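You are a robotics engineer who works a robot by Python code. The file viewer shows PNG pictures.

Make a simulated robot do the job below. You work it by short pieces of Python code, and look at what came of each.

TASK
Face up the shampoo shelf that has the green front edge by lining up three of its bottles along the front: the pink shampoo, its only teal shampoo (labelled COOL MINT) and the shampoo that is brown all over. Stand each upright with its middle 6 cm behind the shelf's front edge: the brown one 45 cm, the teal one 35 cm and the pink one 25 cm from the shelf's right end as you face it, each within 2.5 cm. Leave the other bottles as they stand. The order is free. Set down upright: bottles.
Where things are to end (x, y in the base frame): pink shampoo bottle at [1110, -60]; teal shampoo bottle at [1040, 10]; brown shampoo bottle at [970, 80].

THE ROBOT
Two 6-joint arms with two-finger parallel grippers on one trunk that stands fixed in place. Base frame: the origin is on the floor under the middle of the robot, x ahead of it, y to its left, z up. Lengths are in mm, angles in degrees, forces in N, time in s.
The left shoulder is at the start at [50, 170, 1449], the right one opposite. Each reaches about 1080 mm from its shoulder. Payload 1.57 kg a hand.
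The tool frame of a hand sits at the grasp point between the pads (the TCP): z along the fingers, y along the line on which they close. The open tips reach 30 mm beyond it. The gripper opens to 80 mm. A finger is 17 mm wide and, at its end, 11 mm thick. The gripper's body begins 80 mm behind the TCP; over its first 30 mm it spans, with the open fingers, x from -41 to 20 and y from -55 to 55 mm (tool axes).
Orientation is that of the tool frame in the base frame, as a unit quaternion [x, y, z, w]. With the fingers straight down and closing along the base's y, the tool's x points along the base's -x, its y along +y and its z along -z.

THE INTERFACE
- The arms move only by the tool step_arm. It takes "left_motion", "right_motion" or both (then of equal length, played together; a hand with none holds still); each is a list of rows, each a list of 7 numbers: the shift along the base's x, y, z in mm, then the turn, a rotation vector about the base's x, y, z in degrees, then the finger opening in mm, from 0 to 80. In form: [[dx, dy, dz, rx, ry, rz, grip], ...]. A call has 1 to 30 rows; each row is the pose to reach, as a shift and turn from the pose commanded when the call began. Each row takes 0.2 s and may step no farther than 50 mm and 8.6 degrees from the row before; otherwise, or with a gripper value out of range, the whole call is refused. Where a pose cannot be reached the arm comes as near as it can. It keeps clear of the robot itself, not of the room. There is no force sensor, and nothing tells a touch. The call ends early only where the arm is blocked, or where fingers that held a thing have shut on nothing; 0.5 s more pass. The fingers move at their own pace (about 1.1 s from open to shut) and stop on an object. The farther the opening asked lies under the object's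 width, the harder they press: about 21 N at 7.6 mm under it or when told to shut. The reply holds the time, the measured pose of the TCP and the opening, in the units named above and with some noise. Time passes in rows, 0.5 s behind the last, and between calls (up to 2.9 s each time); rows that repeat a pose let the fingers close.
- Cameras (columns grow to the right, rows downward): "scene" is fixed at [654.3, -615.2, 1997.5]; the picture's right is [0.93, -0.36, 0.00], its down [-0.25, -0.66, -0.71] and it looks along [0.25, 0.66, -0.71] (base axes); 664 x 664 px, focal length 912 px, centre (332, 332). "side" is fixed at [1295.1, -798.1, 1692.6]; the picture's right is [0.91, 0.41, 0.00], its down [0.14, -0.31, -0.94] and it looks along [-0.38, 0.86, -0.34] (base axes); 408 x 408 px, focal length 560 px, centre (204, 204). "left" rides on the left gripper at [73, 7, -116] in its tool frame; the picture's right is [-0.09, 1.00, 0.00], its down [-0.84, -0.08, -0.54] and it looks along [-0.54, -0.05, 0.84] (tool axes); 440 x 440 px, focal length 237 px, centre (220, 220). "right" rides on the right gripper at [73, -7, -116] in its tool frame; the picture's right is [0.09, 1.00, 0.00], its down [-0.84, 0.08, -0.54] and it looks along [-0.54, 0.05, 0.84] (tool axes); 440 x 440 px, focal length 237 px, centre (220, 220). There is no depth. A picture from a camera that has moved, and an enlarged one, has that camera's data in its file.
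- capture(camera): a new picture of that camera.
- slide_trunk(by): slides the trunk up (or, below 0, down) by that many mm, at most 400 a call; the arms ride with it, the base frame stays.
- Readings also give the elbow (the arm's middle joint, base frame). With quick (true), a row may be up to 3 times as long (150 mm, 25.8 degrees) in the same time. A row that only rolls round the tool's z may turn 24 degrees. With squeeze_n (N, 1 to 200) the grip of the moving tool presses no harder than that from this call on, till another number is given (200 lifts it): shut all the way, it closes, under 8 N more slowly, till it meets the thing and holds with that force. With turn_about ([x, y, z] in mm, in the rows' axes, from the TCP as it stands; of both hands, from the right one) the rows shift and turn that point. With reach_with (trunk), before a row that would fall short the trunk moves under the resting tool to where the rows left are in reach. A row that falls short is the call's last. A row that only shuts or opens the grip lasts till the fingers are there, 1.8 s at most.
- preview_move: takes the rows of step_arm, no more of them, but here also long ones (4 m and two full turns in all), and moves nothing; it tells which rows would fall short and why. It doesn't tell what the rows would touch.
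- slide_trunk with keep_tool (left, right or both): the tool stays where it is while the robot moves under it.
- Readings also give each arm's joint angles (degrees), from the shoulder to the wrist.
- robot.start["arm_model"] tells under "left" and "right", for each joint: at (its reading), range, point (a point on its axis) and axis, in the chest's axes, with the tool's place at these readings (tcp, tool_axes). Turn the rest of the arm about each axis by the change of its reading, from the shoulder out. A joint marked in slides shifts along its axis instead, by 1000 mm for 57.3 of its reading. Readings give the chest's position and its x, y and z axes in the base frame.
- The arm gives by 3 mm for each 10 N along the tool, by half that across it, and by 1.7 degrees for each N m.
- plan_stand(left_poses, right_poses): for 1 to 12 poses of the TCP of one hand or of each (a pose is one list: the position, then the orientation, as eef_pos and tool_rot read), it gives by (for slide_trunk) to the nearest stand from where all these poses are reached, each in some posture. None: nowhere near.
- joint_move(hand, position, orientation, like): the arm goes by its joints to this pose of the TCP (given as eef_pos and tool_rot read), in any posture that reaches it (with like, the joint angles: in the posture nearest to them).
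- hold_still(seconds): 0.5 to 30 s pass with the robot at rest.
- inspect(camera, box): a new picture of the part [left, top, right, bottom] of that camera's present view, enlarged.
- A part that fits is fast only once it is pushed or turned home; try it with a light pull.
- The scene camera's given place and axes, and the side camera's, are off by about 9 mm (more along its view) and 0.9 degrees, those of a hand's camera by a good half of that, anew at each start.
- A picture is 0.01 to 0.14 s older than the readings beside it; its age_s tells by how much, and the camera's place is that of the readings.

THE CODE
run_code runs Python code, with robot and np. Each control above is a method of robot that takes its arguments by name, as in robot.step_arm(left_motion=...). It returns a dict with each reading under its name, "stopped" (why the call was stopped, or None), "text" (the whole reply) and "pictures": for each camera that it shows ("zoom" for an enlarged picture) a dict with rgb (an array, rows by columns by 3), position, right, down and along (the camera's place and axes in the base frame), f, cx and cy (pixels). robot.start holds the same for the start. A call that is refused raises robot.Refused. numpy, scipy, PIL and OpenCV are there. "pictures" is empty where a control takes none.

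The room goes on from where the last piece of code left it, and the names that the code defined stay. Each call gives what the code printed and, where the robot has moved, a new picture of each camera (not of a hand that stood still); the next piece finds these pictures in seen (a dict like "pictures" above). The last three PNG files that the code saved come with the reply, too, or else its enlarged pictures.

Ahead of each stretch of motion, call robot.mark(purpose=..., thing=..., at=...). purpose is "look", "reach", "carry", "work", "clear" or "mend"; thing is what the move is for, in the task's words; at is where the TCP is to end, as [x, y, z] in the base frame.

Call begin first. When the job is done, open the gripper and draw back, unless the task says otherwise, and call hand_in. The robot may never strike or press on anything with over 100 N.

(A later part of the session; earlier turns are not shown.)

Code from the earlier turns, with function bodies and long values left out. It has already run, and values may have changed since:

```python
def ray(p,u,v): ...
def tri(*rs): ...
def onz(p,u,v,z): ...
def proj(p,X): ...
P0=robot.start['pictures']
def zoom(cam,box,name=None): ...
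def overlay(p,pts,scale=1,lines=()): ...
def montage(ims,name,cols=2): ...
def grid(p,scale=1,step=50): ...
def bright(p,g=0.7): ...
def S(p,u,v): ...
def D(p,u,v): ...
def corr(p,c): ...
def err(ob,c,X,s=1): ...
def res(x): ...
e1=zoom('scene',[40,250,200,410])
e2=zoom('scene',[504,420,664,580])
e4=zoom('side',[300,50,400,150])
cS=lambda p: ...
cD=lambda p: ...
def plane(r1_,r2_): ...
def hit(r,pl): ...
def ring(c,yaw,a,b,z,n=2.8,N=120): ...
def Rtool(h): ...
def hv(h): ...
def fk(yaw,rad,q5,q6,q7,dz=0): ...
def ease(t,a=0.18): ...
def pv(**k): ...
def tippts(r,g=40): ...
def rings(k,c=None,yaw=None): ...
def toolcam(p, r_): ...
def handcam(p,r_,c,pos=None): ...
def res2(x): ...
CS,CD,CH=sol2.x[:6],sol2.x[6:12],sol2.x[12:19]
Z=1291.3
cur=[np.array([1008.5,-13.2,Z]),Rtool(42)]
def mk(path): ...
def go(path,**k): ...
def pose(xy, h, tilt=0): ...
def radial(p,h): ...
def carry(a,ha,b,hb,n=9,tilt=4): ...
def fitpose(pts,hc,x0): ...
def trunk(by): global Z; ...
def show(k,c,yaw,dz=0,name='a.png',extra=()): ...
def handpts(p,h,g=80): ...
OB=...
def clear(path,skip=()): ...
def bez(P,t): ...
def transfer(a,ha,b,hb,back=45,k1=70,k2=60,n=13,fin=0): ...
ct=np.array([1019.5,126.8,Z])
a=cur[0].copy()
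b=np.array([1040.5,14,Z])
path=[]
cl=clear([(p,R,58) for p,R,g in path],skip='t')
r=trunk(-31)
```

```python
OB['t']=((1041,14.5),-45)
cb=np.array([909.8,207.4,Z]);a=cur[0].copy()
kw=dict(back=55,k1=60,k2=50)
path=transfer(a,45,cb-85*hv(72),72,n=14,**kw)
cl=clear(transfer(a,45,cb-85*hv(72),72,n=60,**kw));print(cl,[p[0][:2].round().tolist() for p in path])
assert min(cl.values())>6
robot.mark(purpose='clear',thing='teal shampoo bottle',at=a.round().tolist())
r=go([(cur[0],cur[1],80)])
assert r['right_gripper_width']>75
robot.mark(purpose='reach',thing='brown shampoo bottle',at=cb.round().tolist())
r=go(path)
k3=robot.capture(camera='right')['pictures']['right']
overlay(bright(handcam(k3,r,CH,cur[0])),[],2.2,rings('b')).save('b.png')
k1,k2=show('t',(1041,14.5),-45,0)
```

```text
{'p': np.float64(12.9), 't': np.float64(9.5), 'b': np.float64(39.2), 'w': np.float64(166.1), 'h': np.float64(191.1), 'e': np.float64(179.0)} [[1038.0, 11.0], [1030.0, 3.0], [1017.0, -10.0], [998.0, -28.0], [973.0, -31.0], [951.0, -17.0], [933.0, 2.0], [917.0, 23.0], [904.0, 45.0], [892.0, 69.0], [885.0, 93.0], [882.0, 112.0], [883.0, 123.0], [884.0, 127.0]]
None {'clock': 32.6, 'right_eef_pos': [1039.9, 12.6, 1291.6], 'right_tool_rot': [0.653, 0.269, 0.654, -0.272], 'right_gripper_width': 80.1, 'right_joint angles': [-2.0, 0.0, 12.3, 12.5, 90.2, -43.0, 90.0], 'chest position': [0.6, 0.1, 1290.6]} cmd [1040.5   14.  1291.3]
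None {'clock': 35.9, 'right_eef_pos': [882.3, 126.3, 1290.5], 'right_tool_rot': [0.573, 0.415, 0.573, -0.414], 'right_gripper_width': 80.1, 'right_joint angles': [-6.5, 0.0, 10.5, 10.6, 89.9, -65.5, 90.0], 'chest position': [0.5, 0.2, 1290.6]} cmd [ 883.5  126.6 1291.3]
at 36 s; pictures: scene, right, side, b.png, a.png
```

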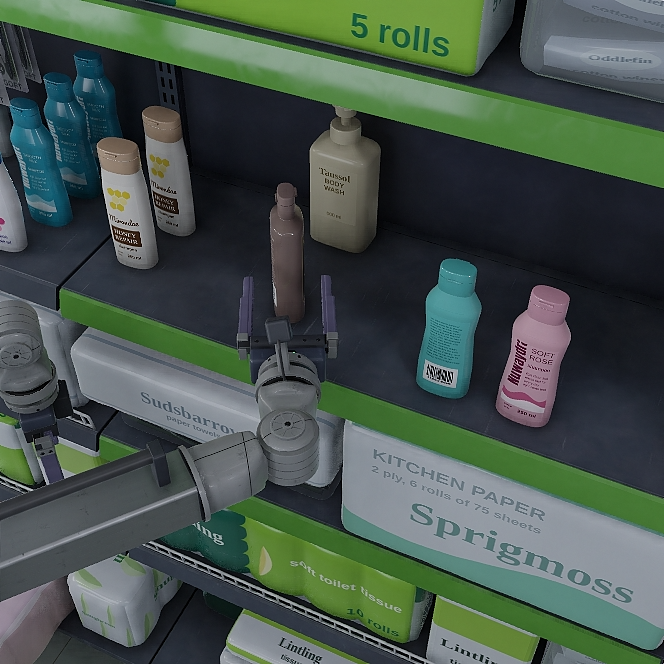

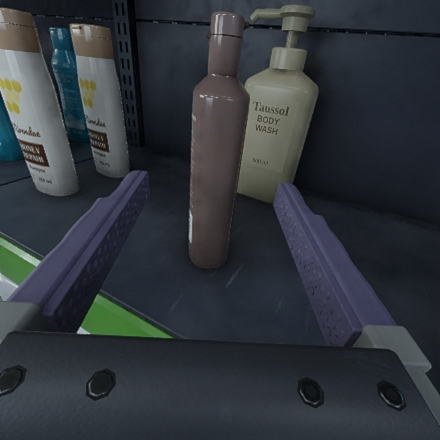

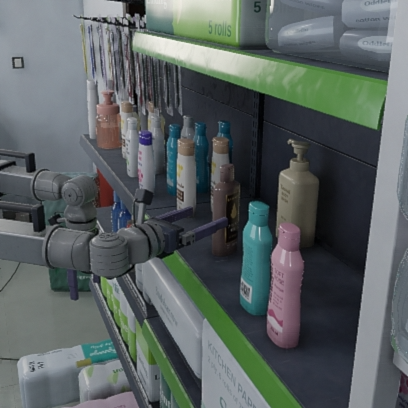

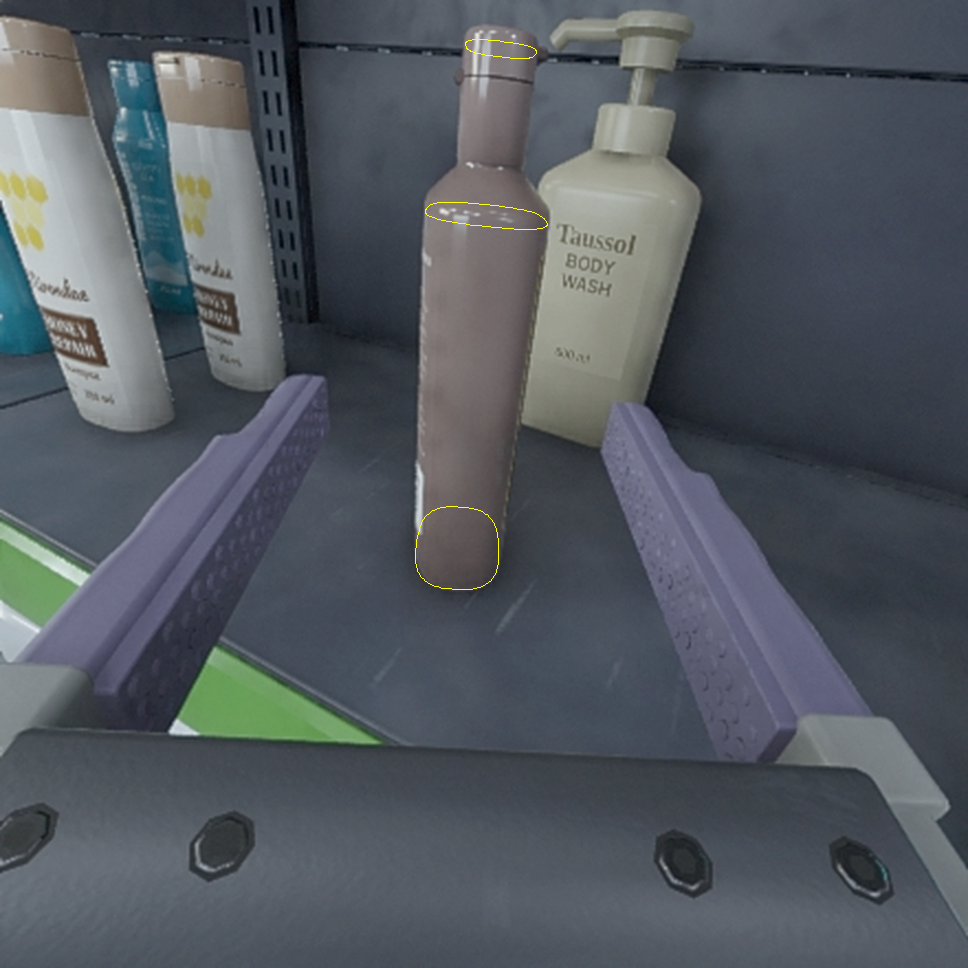

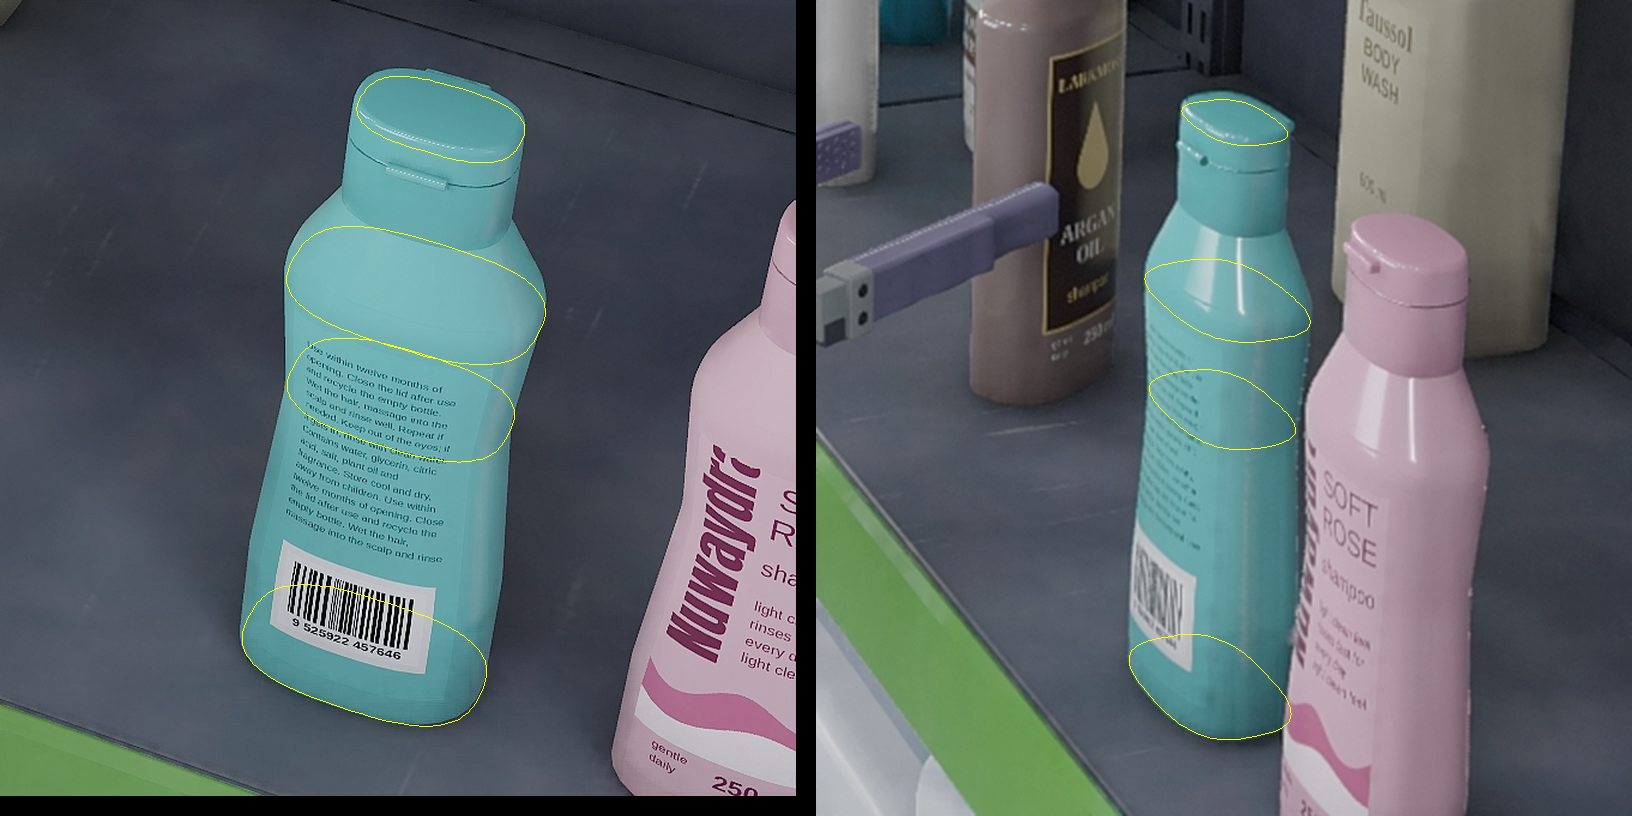

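```python
a=cur[0].copy();gb=cb+[0.8,-0.3,0]
path=[(*pose(a+(gb-a)*ease(i/5,0.35),72),g) for i,g in zip(range(1,6),(76,72,68,64,64))]
print(clear(path))
r=go(path+[(*pose(gb,72),0)])
assert 33<r['right_gripper_width']<45
robot.mark(purpose='carry',thing='brown shampoo bottle',at=[971,85,1291])
r=trunk(30)
k1,k2=show('b',cb[:2],72,30)
```

```text
{'p': np.float64(180.4), 't': np.float64(91.4), 'b': np.float64(11.6), 'w': np.float64(87.3), 'h': np.float64(149.4), 'e': np.float64(323.7)}
None {'clock': 38.5, 'right_eef_pos': [910.2, 207.7, 1290.5], 'right_tool_rot': [0.572, 0.416, 0.571, -0.416], 'right_gripper_width': 40.4, 'right_joint angles': [-12.0, 0.0, 11.6, 11.8, 90.0, -60.0, 90.1], 'chest position': [0.5, 0.4, 1290.7]} cmd [ 910.6  207.1 1291.3]
None {'clock': 39.6, 'right_eef_pos': [912.1, 208.1, 1321.0], 'right_tool_rot': [0.573, 0.414, 0.572, -0.415], 'right_gripper_width': 40.4, 'right_joint angles': [-12.0, 0.0, 11.6, 11.8, 90.0, -59.9, 90.1], 'chest position': [1.3, 0.9, 1321.8]} [1.0, 0.0, -0.0011] cmd [ 910.6  207.1 1321.3]
at 40 s; pictures: scene, right, left, side, a.png
```

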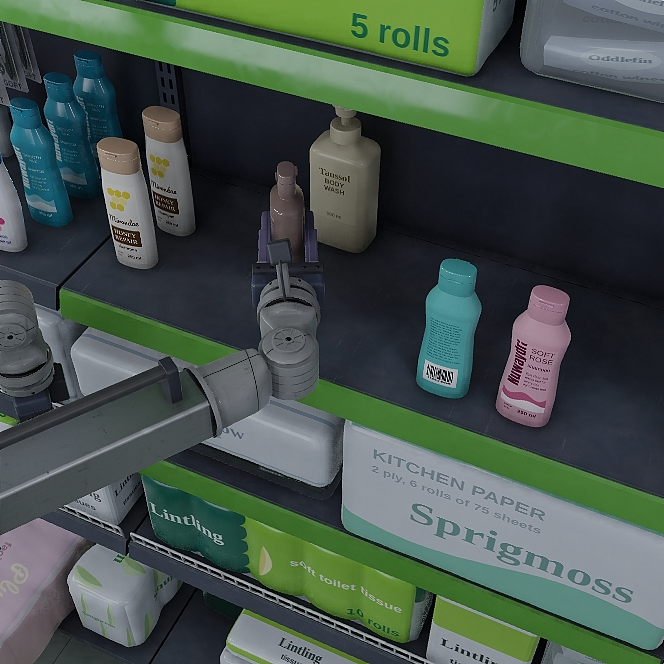

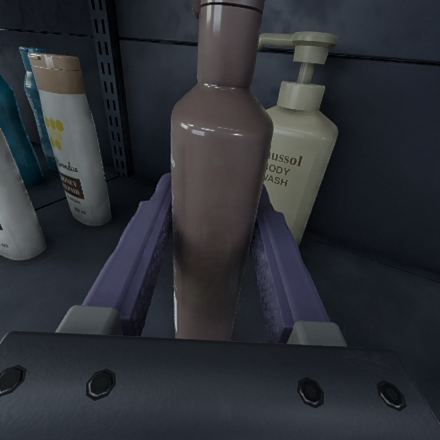

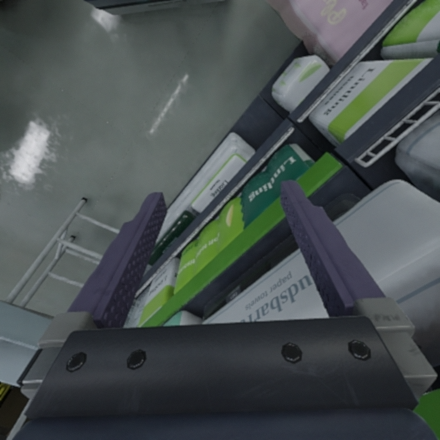

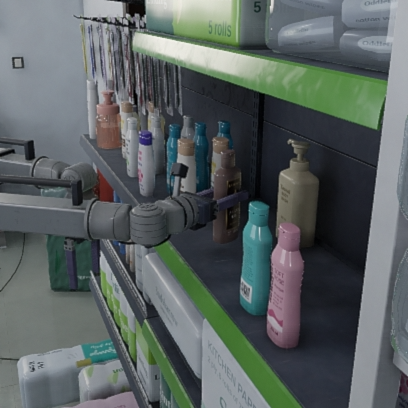

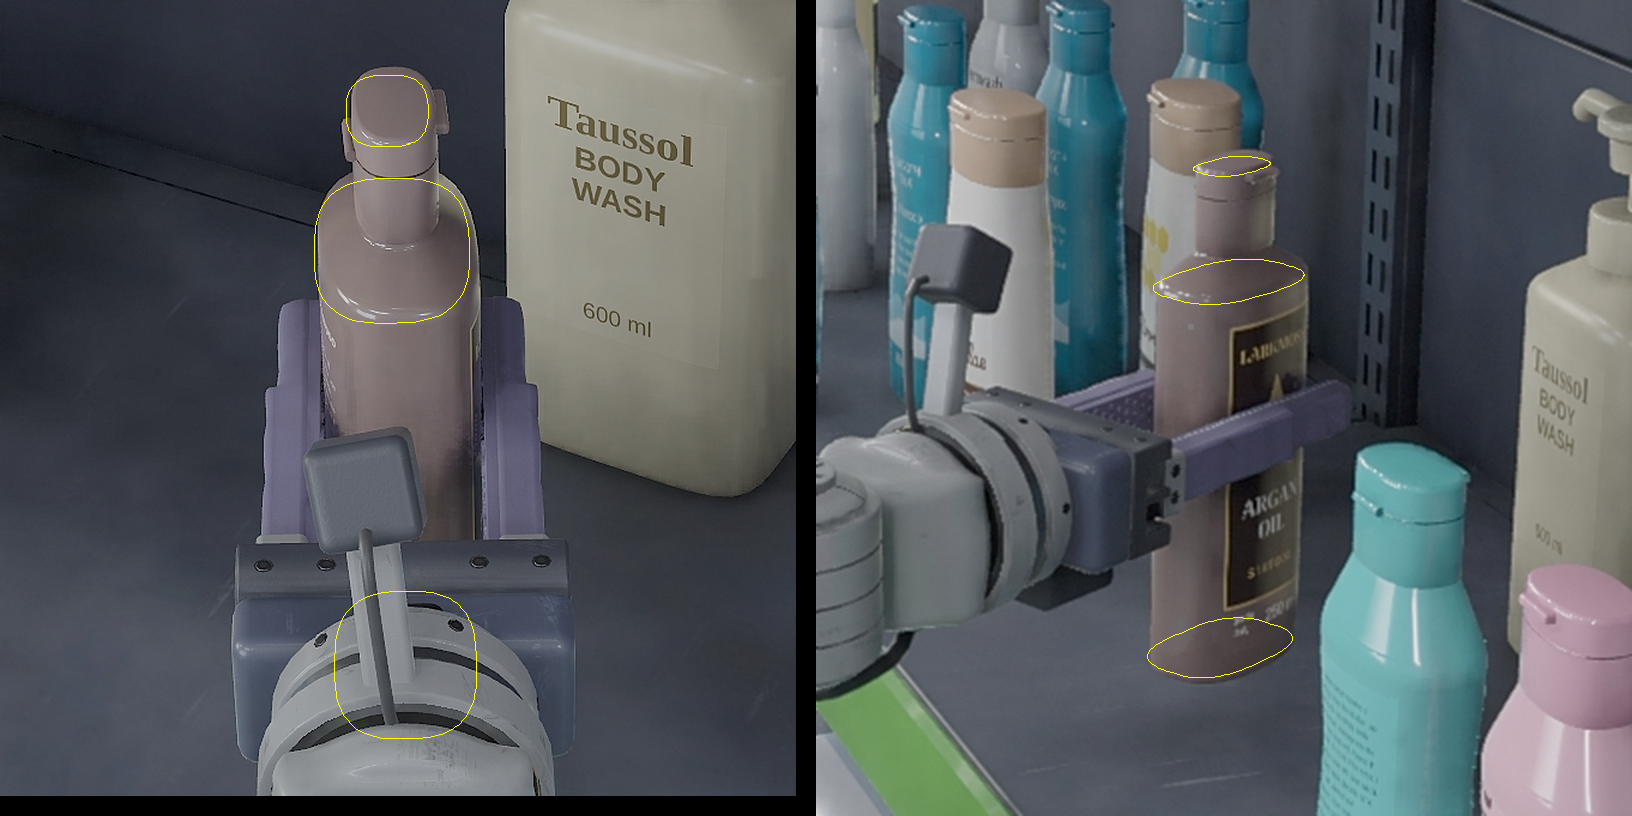

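```python
a=cur[0].copy();b=np.array([970.5,84.5,Z])
path=[]
for i in range(1,11):
    e=ease(i/10,0.4);path.append((*pose(a+(b-a)*e,72-27*e),0))
cl=clear([(p,R,41) for p,R,g in path],skip='b');print(cl);assert min(cl.values())>15
r=go(path)
k1,k2=show('b',(971,85),45,30)
```

```text
{'p': np.float64(126.7), 't': np.float64(32.4), 'w': np.float64(93.1), 'h': np.float64(162.7), 'e': np.float64(279.2)}
None {'clock': 42.2, 'right_eef_pos': [970.1, 85.5, 1322.6], 'right_tool_rot': [0.652, 0.27, 0.656, -0.27], 'right_gripper_width': 40.4, 'right_joint angles': [-7.5, 0.0, 10.5, 10.7, 90.5, -37.4, 89.5], 'chest position': [1.2, 0.7, 1321.8]} cmd [ 970.5   84.5 1321.3]
at 42 s; pictures: scene, right, side, a.png
```

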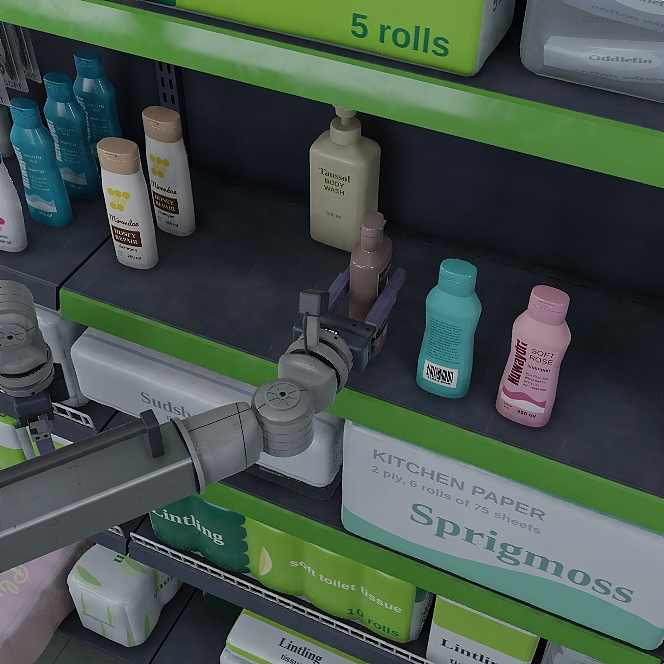

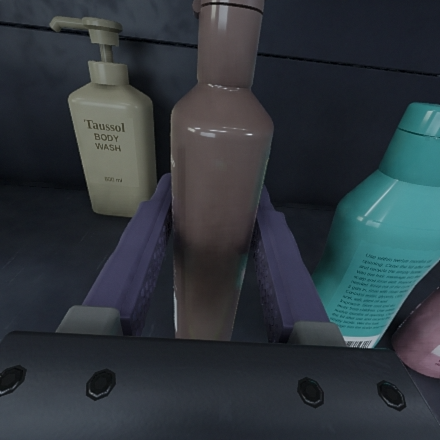

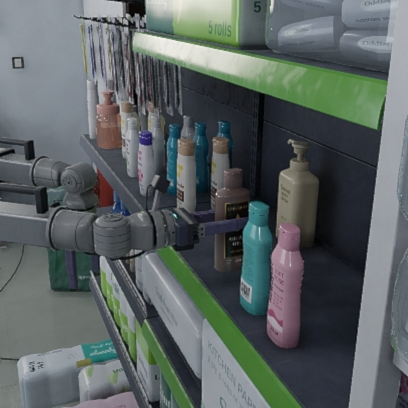

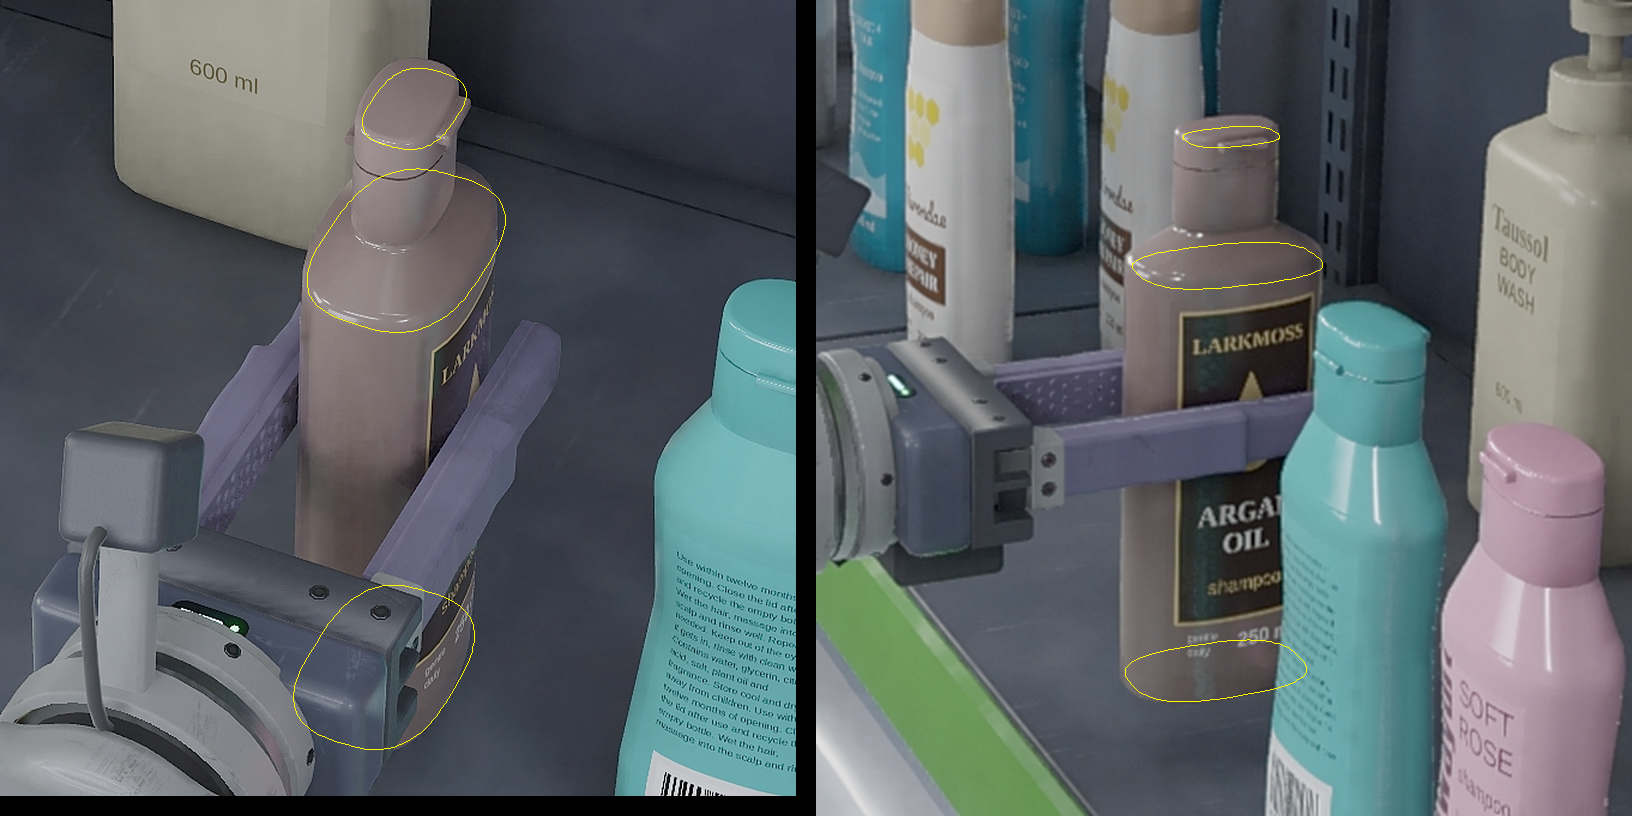

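```python
r=trunk(-32)
k1,k2=show('b',(970,85),45,0)
```

```text
None {'clock': 43.2, 'right_eef_pos': [969.6, 86.3, 1290.3], 'right_tool_rot': [0.651, 0.271, 0.655, -0.272], 'right_gripper_width': 39.9, 'right_joint angles': [-7.5, 0.0, 10.5, 10.7, 90.5, -37.4, 89.5], 'chest position': [0.0, 0.9, 1290.1]} [1.0, 0.0, -0.0004] cmd [ 970.5   84.5 1289.3]
at 43 s; pictures: scene, right, left, side, a.png
```

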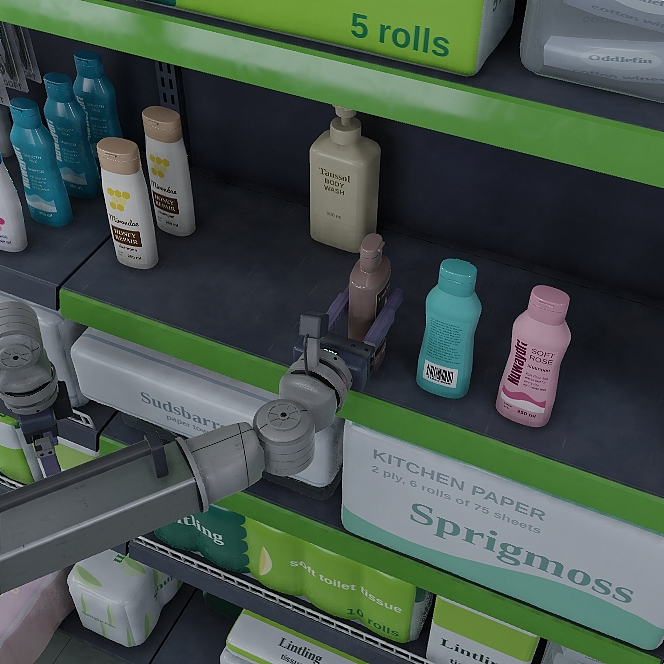

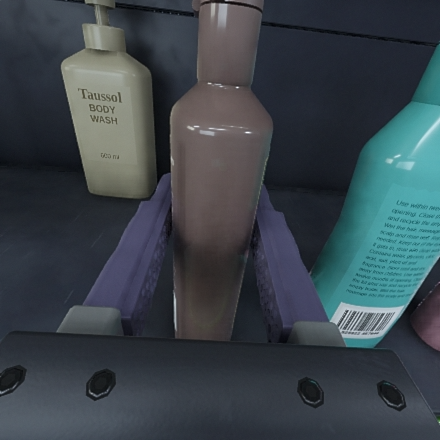

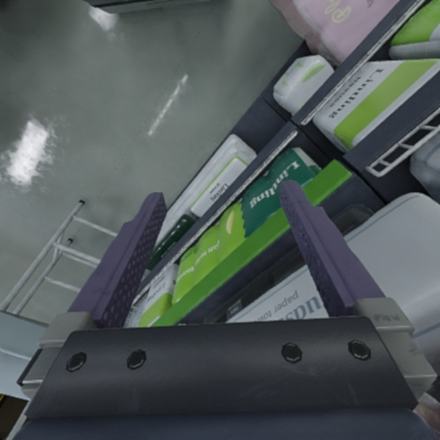

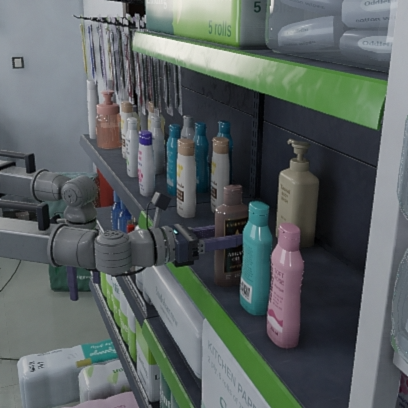

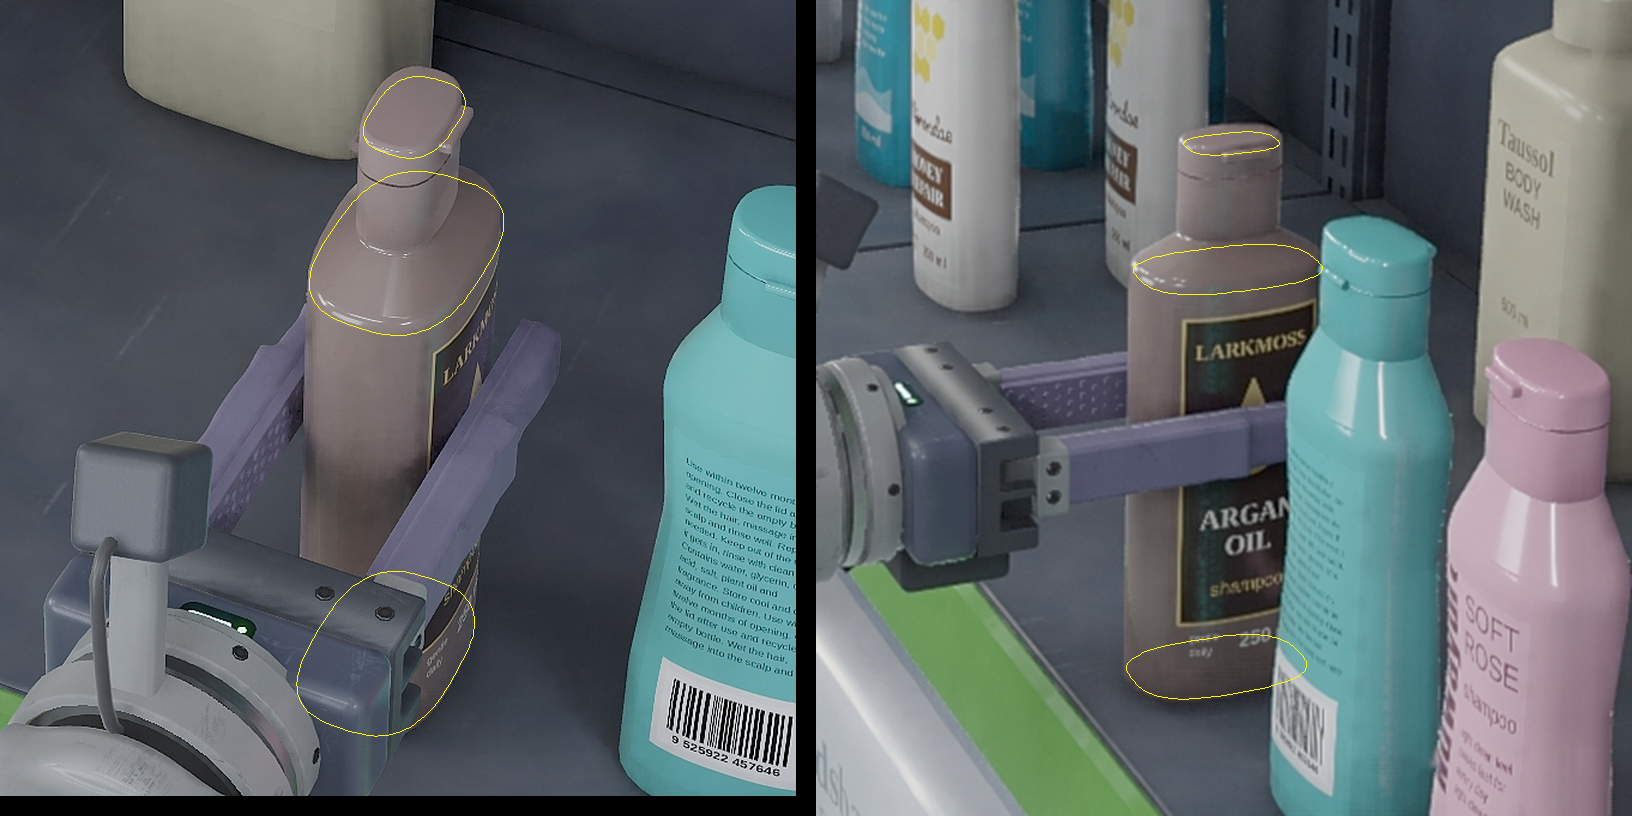

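```python
OB['b']=((970,85),45)
a=cur[0].copy();b=a-190*hv(45)
path=[(a,cur[1],68)]+[(*pose(a+(b-a)*ease(i/9,0.35),45),68 if i<5 else 80) for i in range(1,10)]
print(clear(path))
robot.mark(purpose='clear',thing='brown shampoo bottle',at=b.round().tolist())
r=go(path)
f1=zoom('scene',[310,190,590,470]);f2=zoom('side',[165,170,355,360])
L=rings('b',(970,85),45)+rings('t',(1041,14.5),-45)+rings('p',(1112,-55),-45)
montage([overlay(bright(cS(f1)),[],1.2,L),overlay(bright(cD(f2)),[],2,L)],'a.png')
ea=onz(cS(e1),107/1.2,191/1.2,1195);eb=onz(cS(e2),(1591-796)/1.2,392/1.2,1197)
t=(eb-ea)[:2];t/=np.linalg.norm(t);nrm=np.array([-t[1],t[0]])
pl=plane(ray(cS(P0['scene']),0,38/1.5),ray(cS(P0['scene']),995/1.5,281/1.5));end=hit(ray(cD(e4),(1450-816)/2,655/2),pl)
for k in 'btp':
    c=np.array(OB[k][0]);print(k,'behind edge',round((c-ea[:2])@nrm),'from right end',round((end[:2]-c)@t))
```

```text
{'p': np.float64(118.2), 't': np.float64(18.9), 'b': np.float64(13.8), 'w': np.float64(158.7), 'h': np.float64(282.8), 'e': np.float64(279.2)}
None {'clock': 46.7, 'right_eef_pos': [835.3, -48.4, 1290.0], 'right_tool_rot': [0.653, 0.27, 0.654, -0.27], 'right_gripper_width': 79.9, 'right_joint angles': [3.1, 0.0, 6.5, 6.7, 90.1, -48.0, 89.9], 'chest position': [0.2, 0.7, 1289.9]} cmd [ 836.1  -49.9 1289.3]
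b behind edge 55 from right end 441
t behind edge 55 from right end 341
p behind edge 56 from right end 241
at 47 s; pictures: scene, right, side, a.png
```

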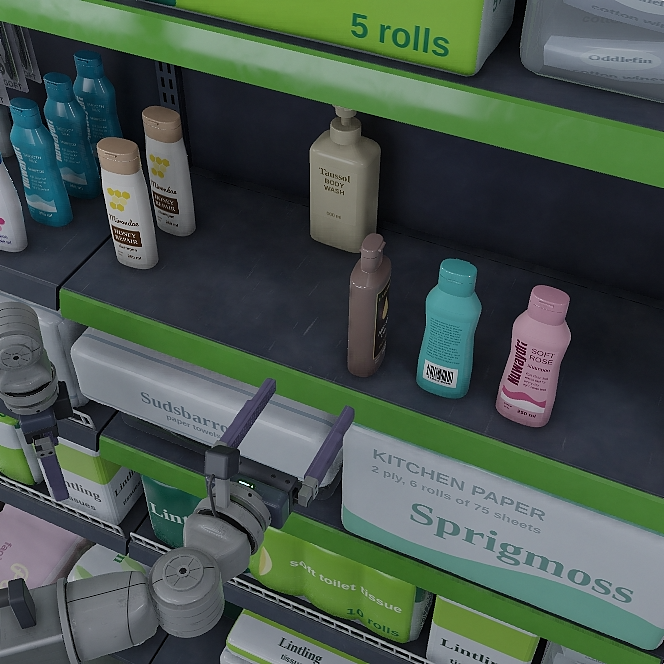

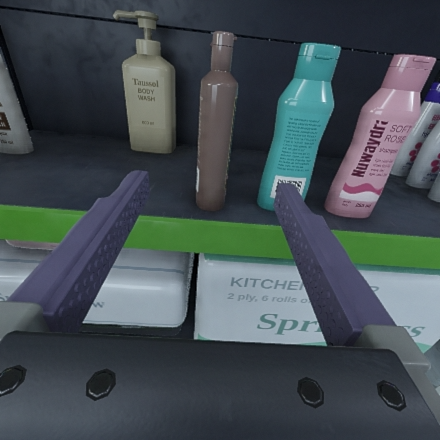

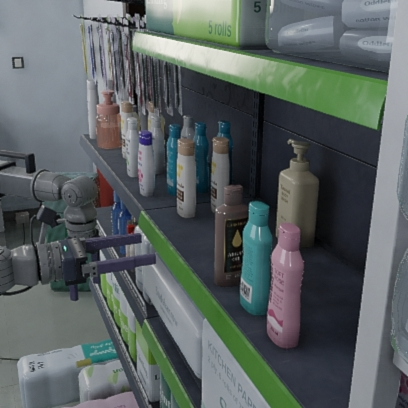

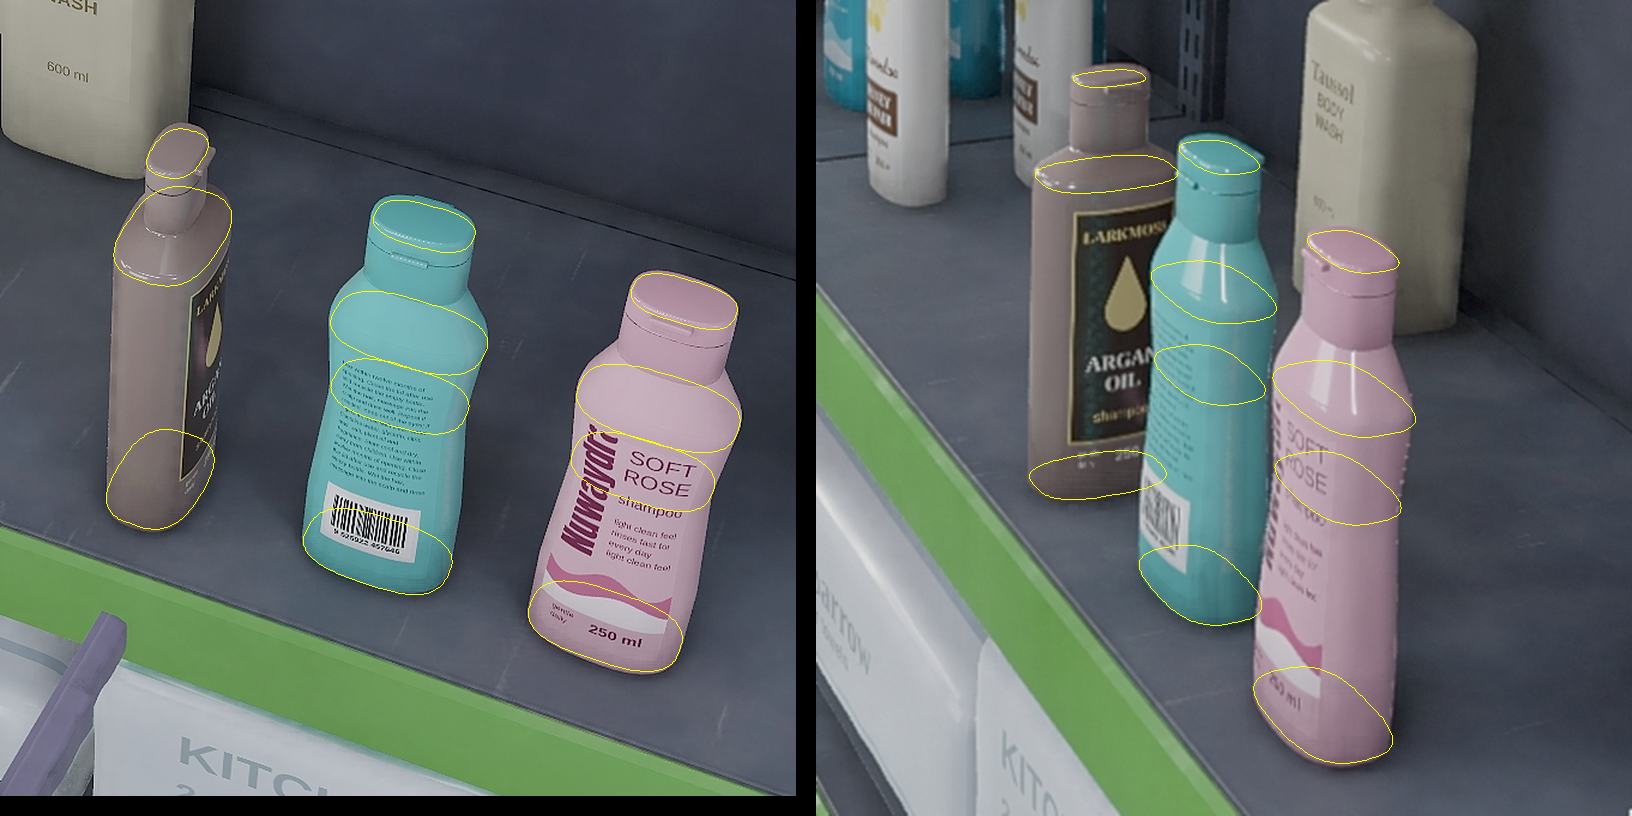

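Request:
hand_in()

```text
Handed in.
```

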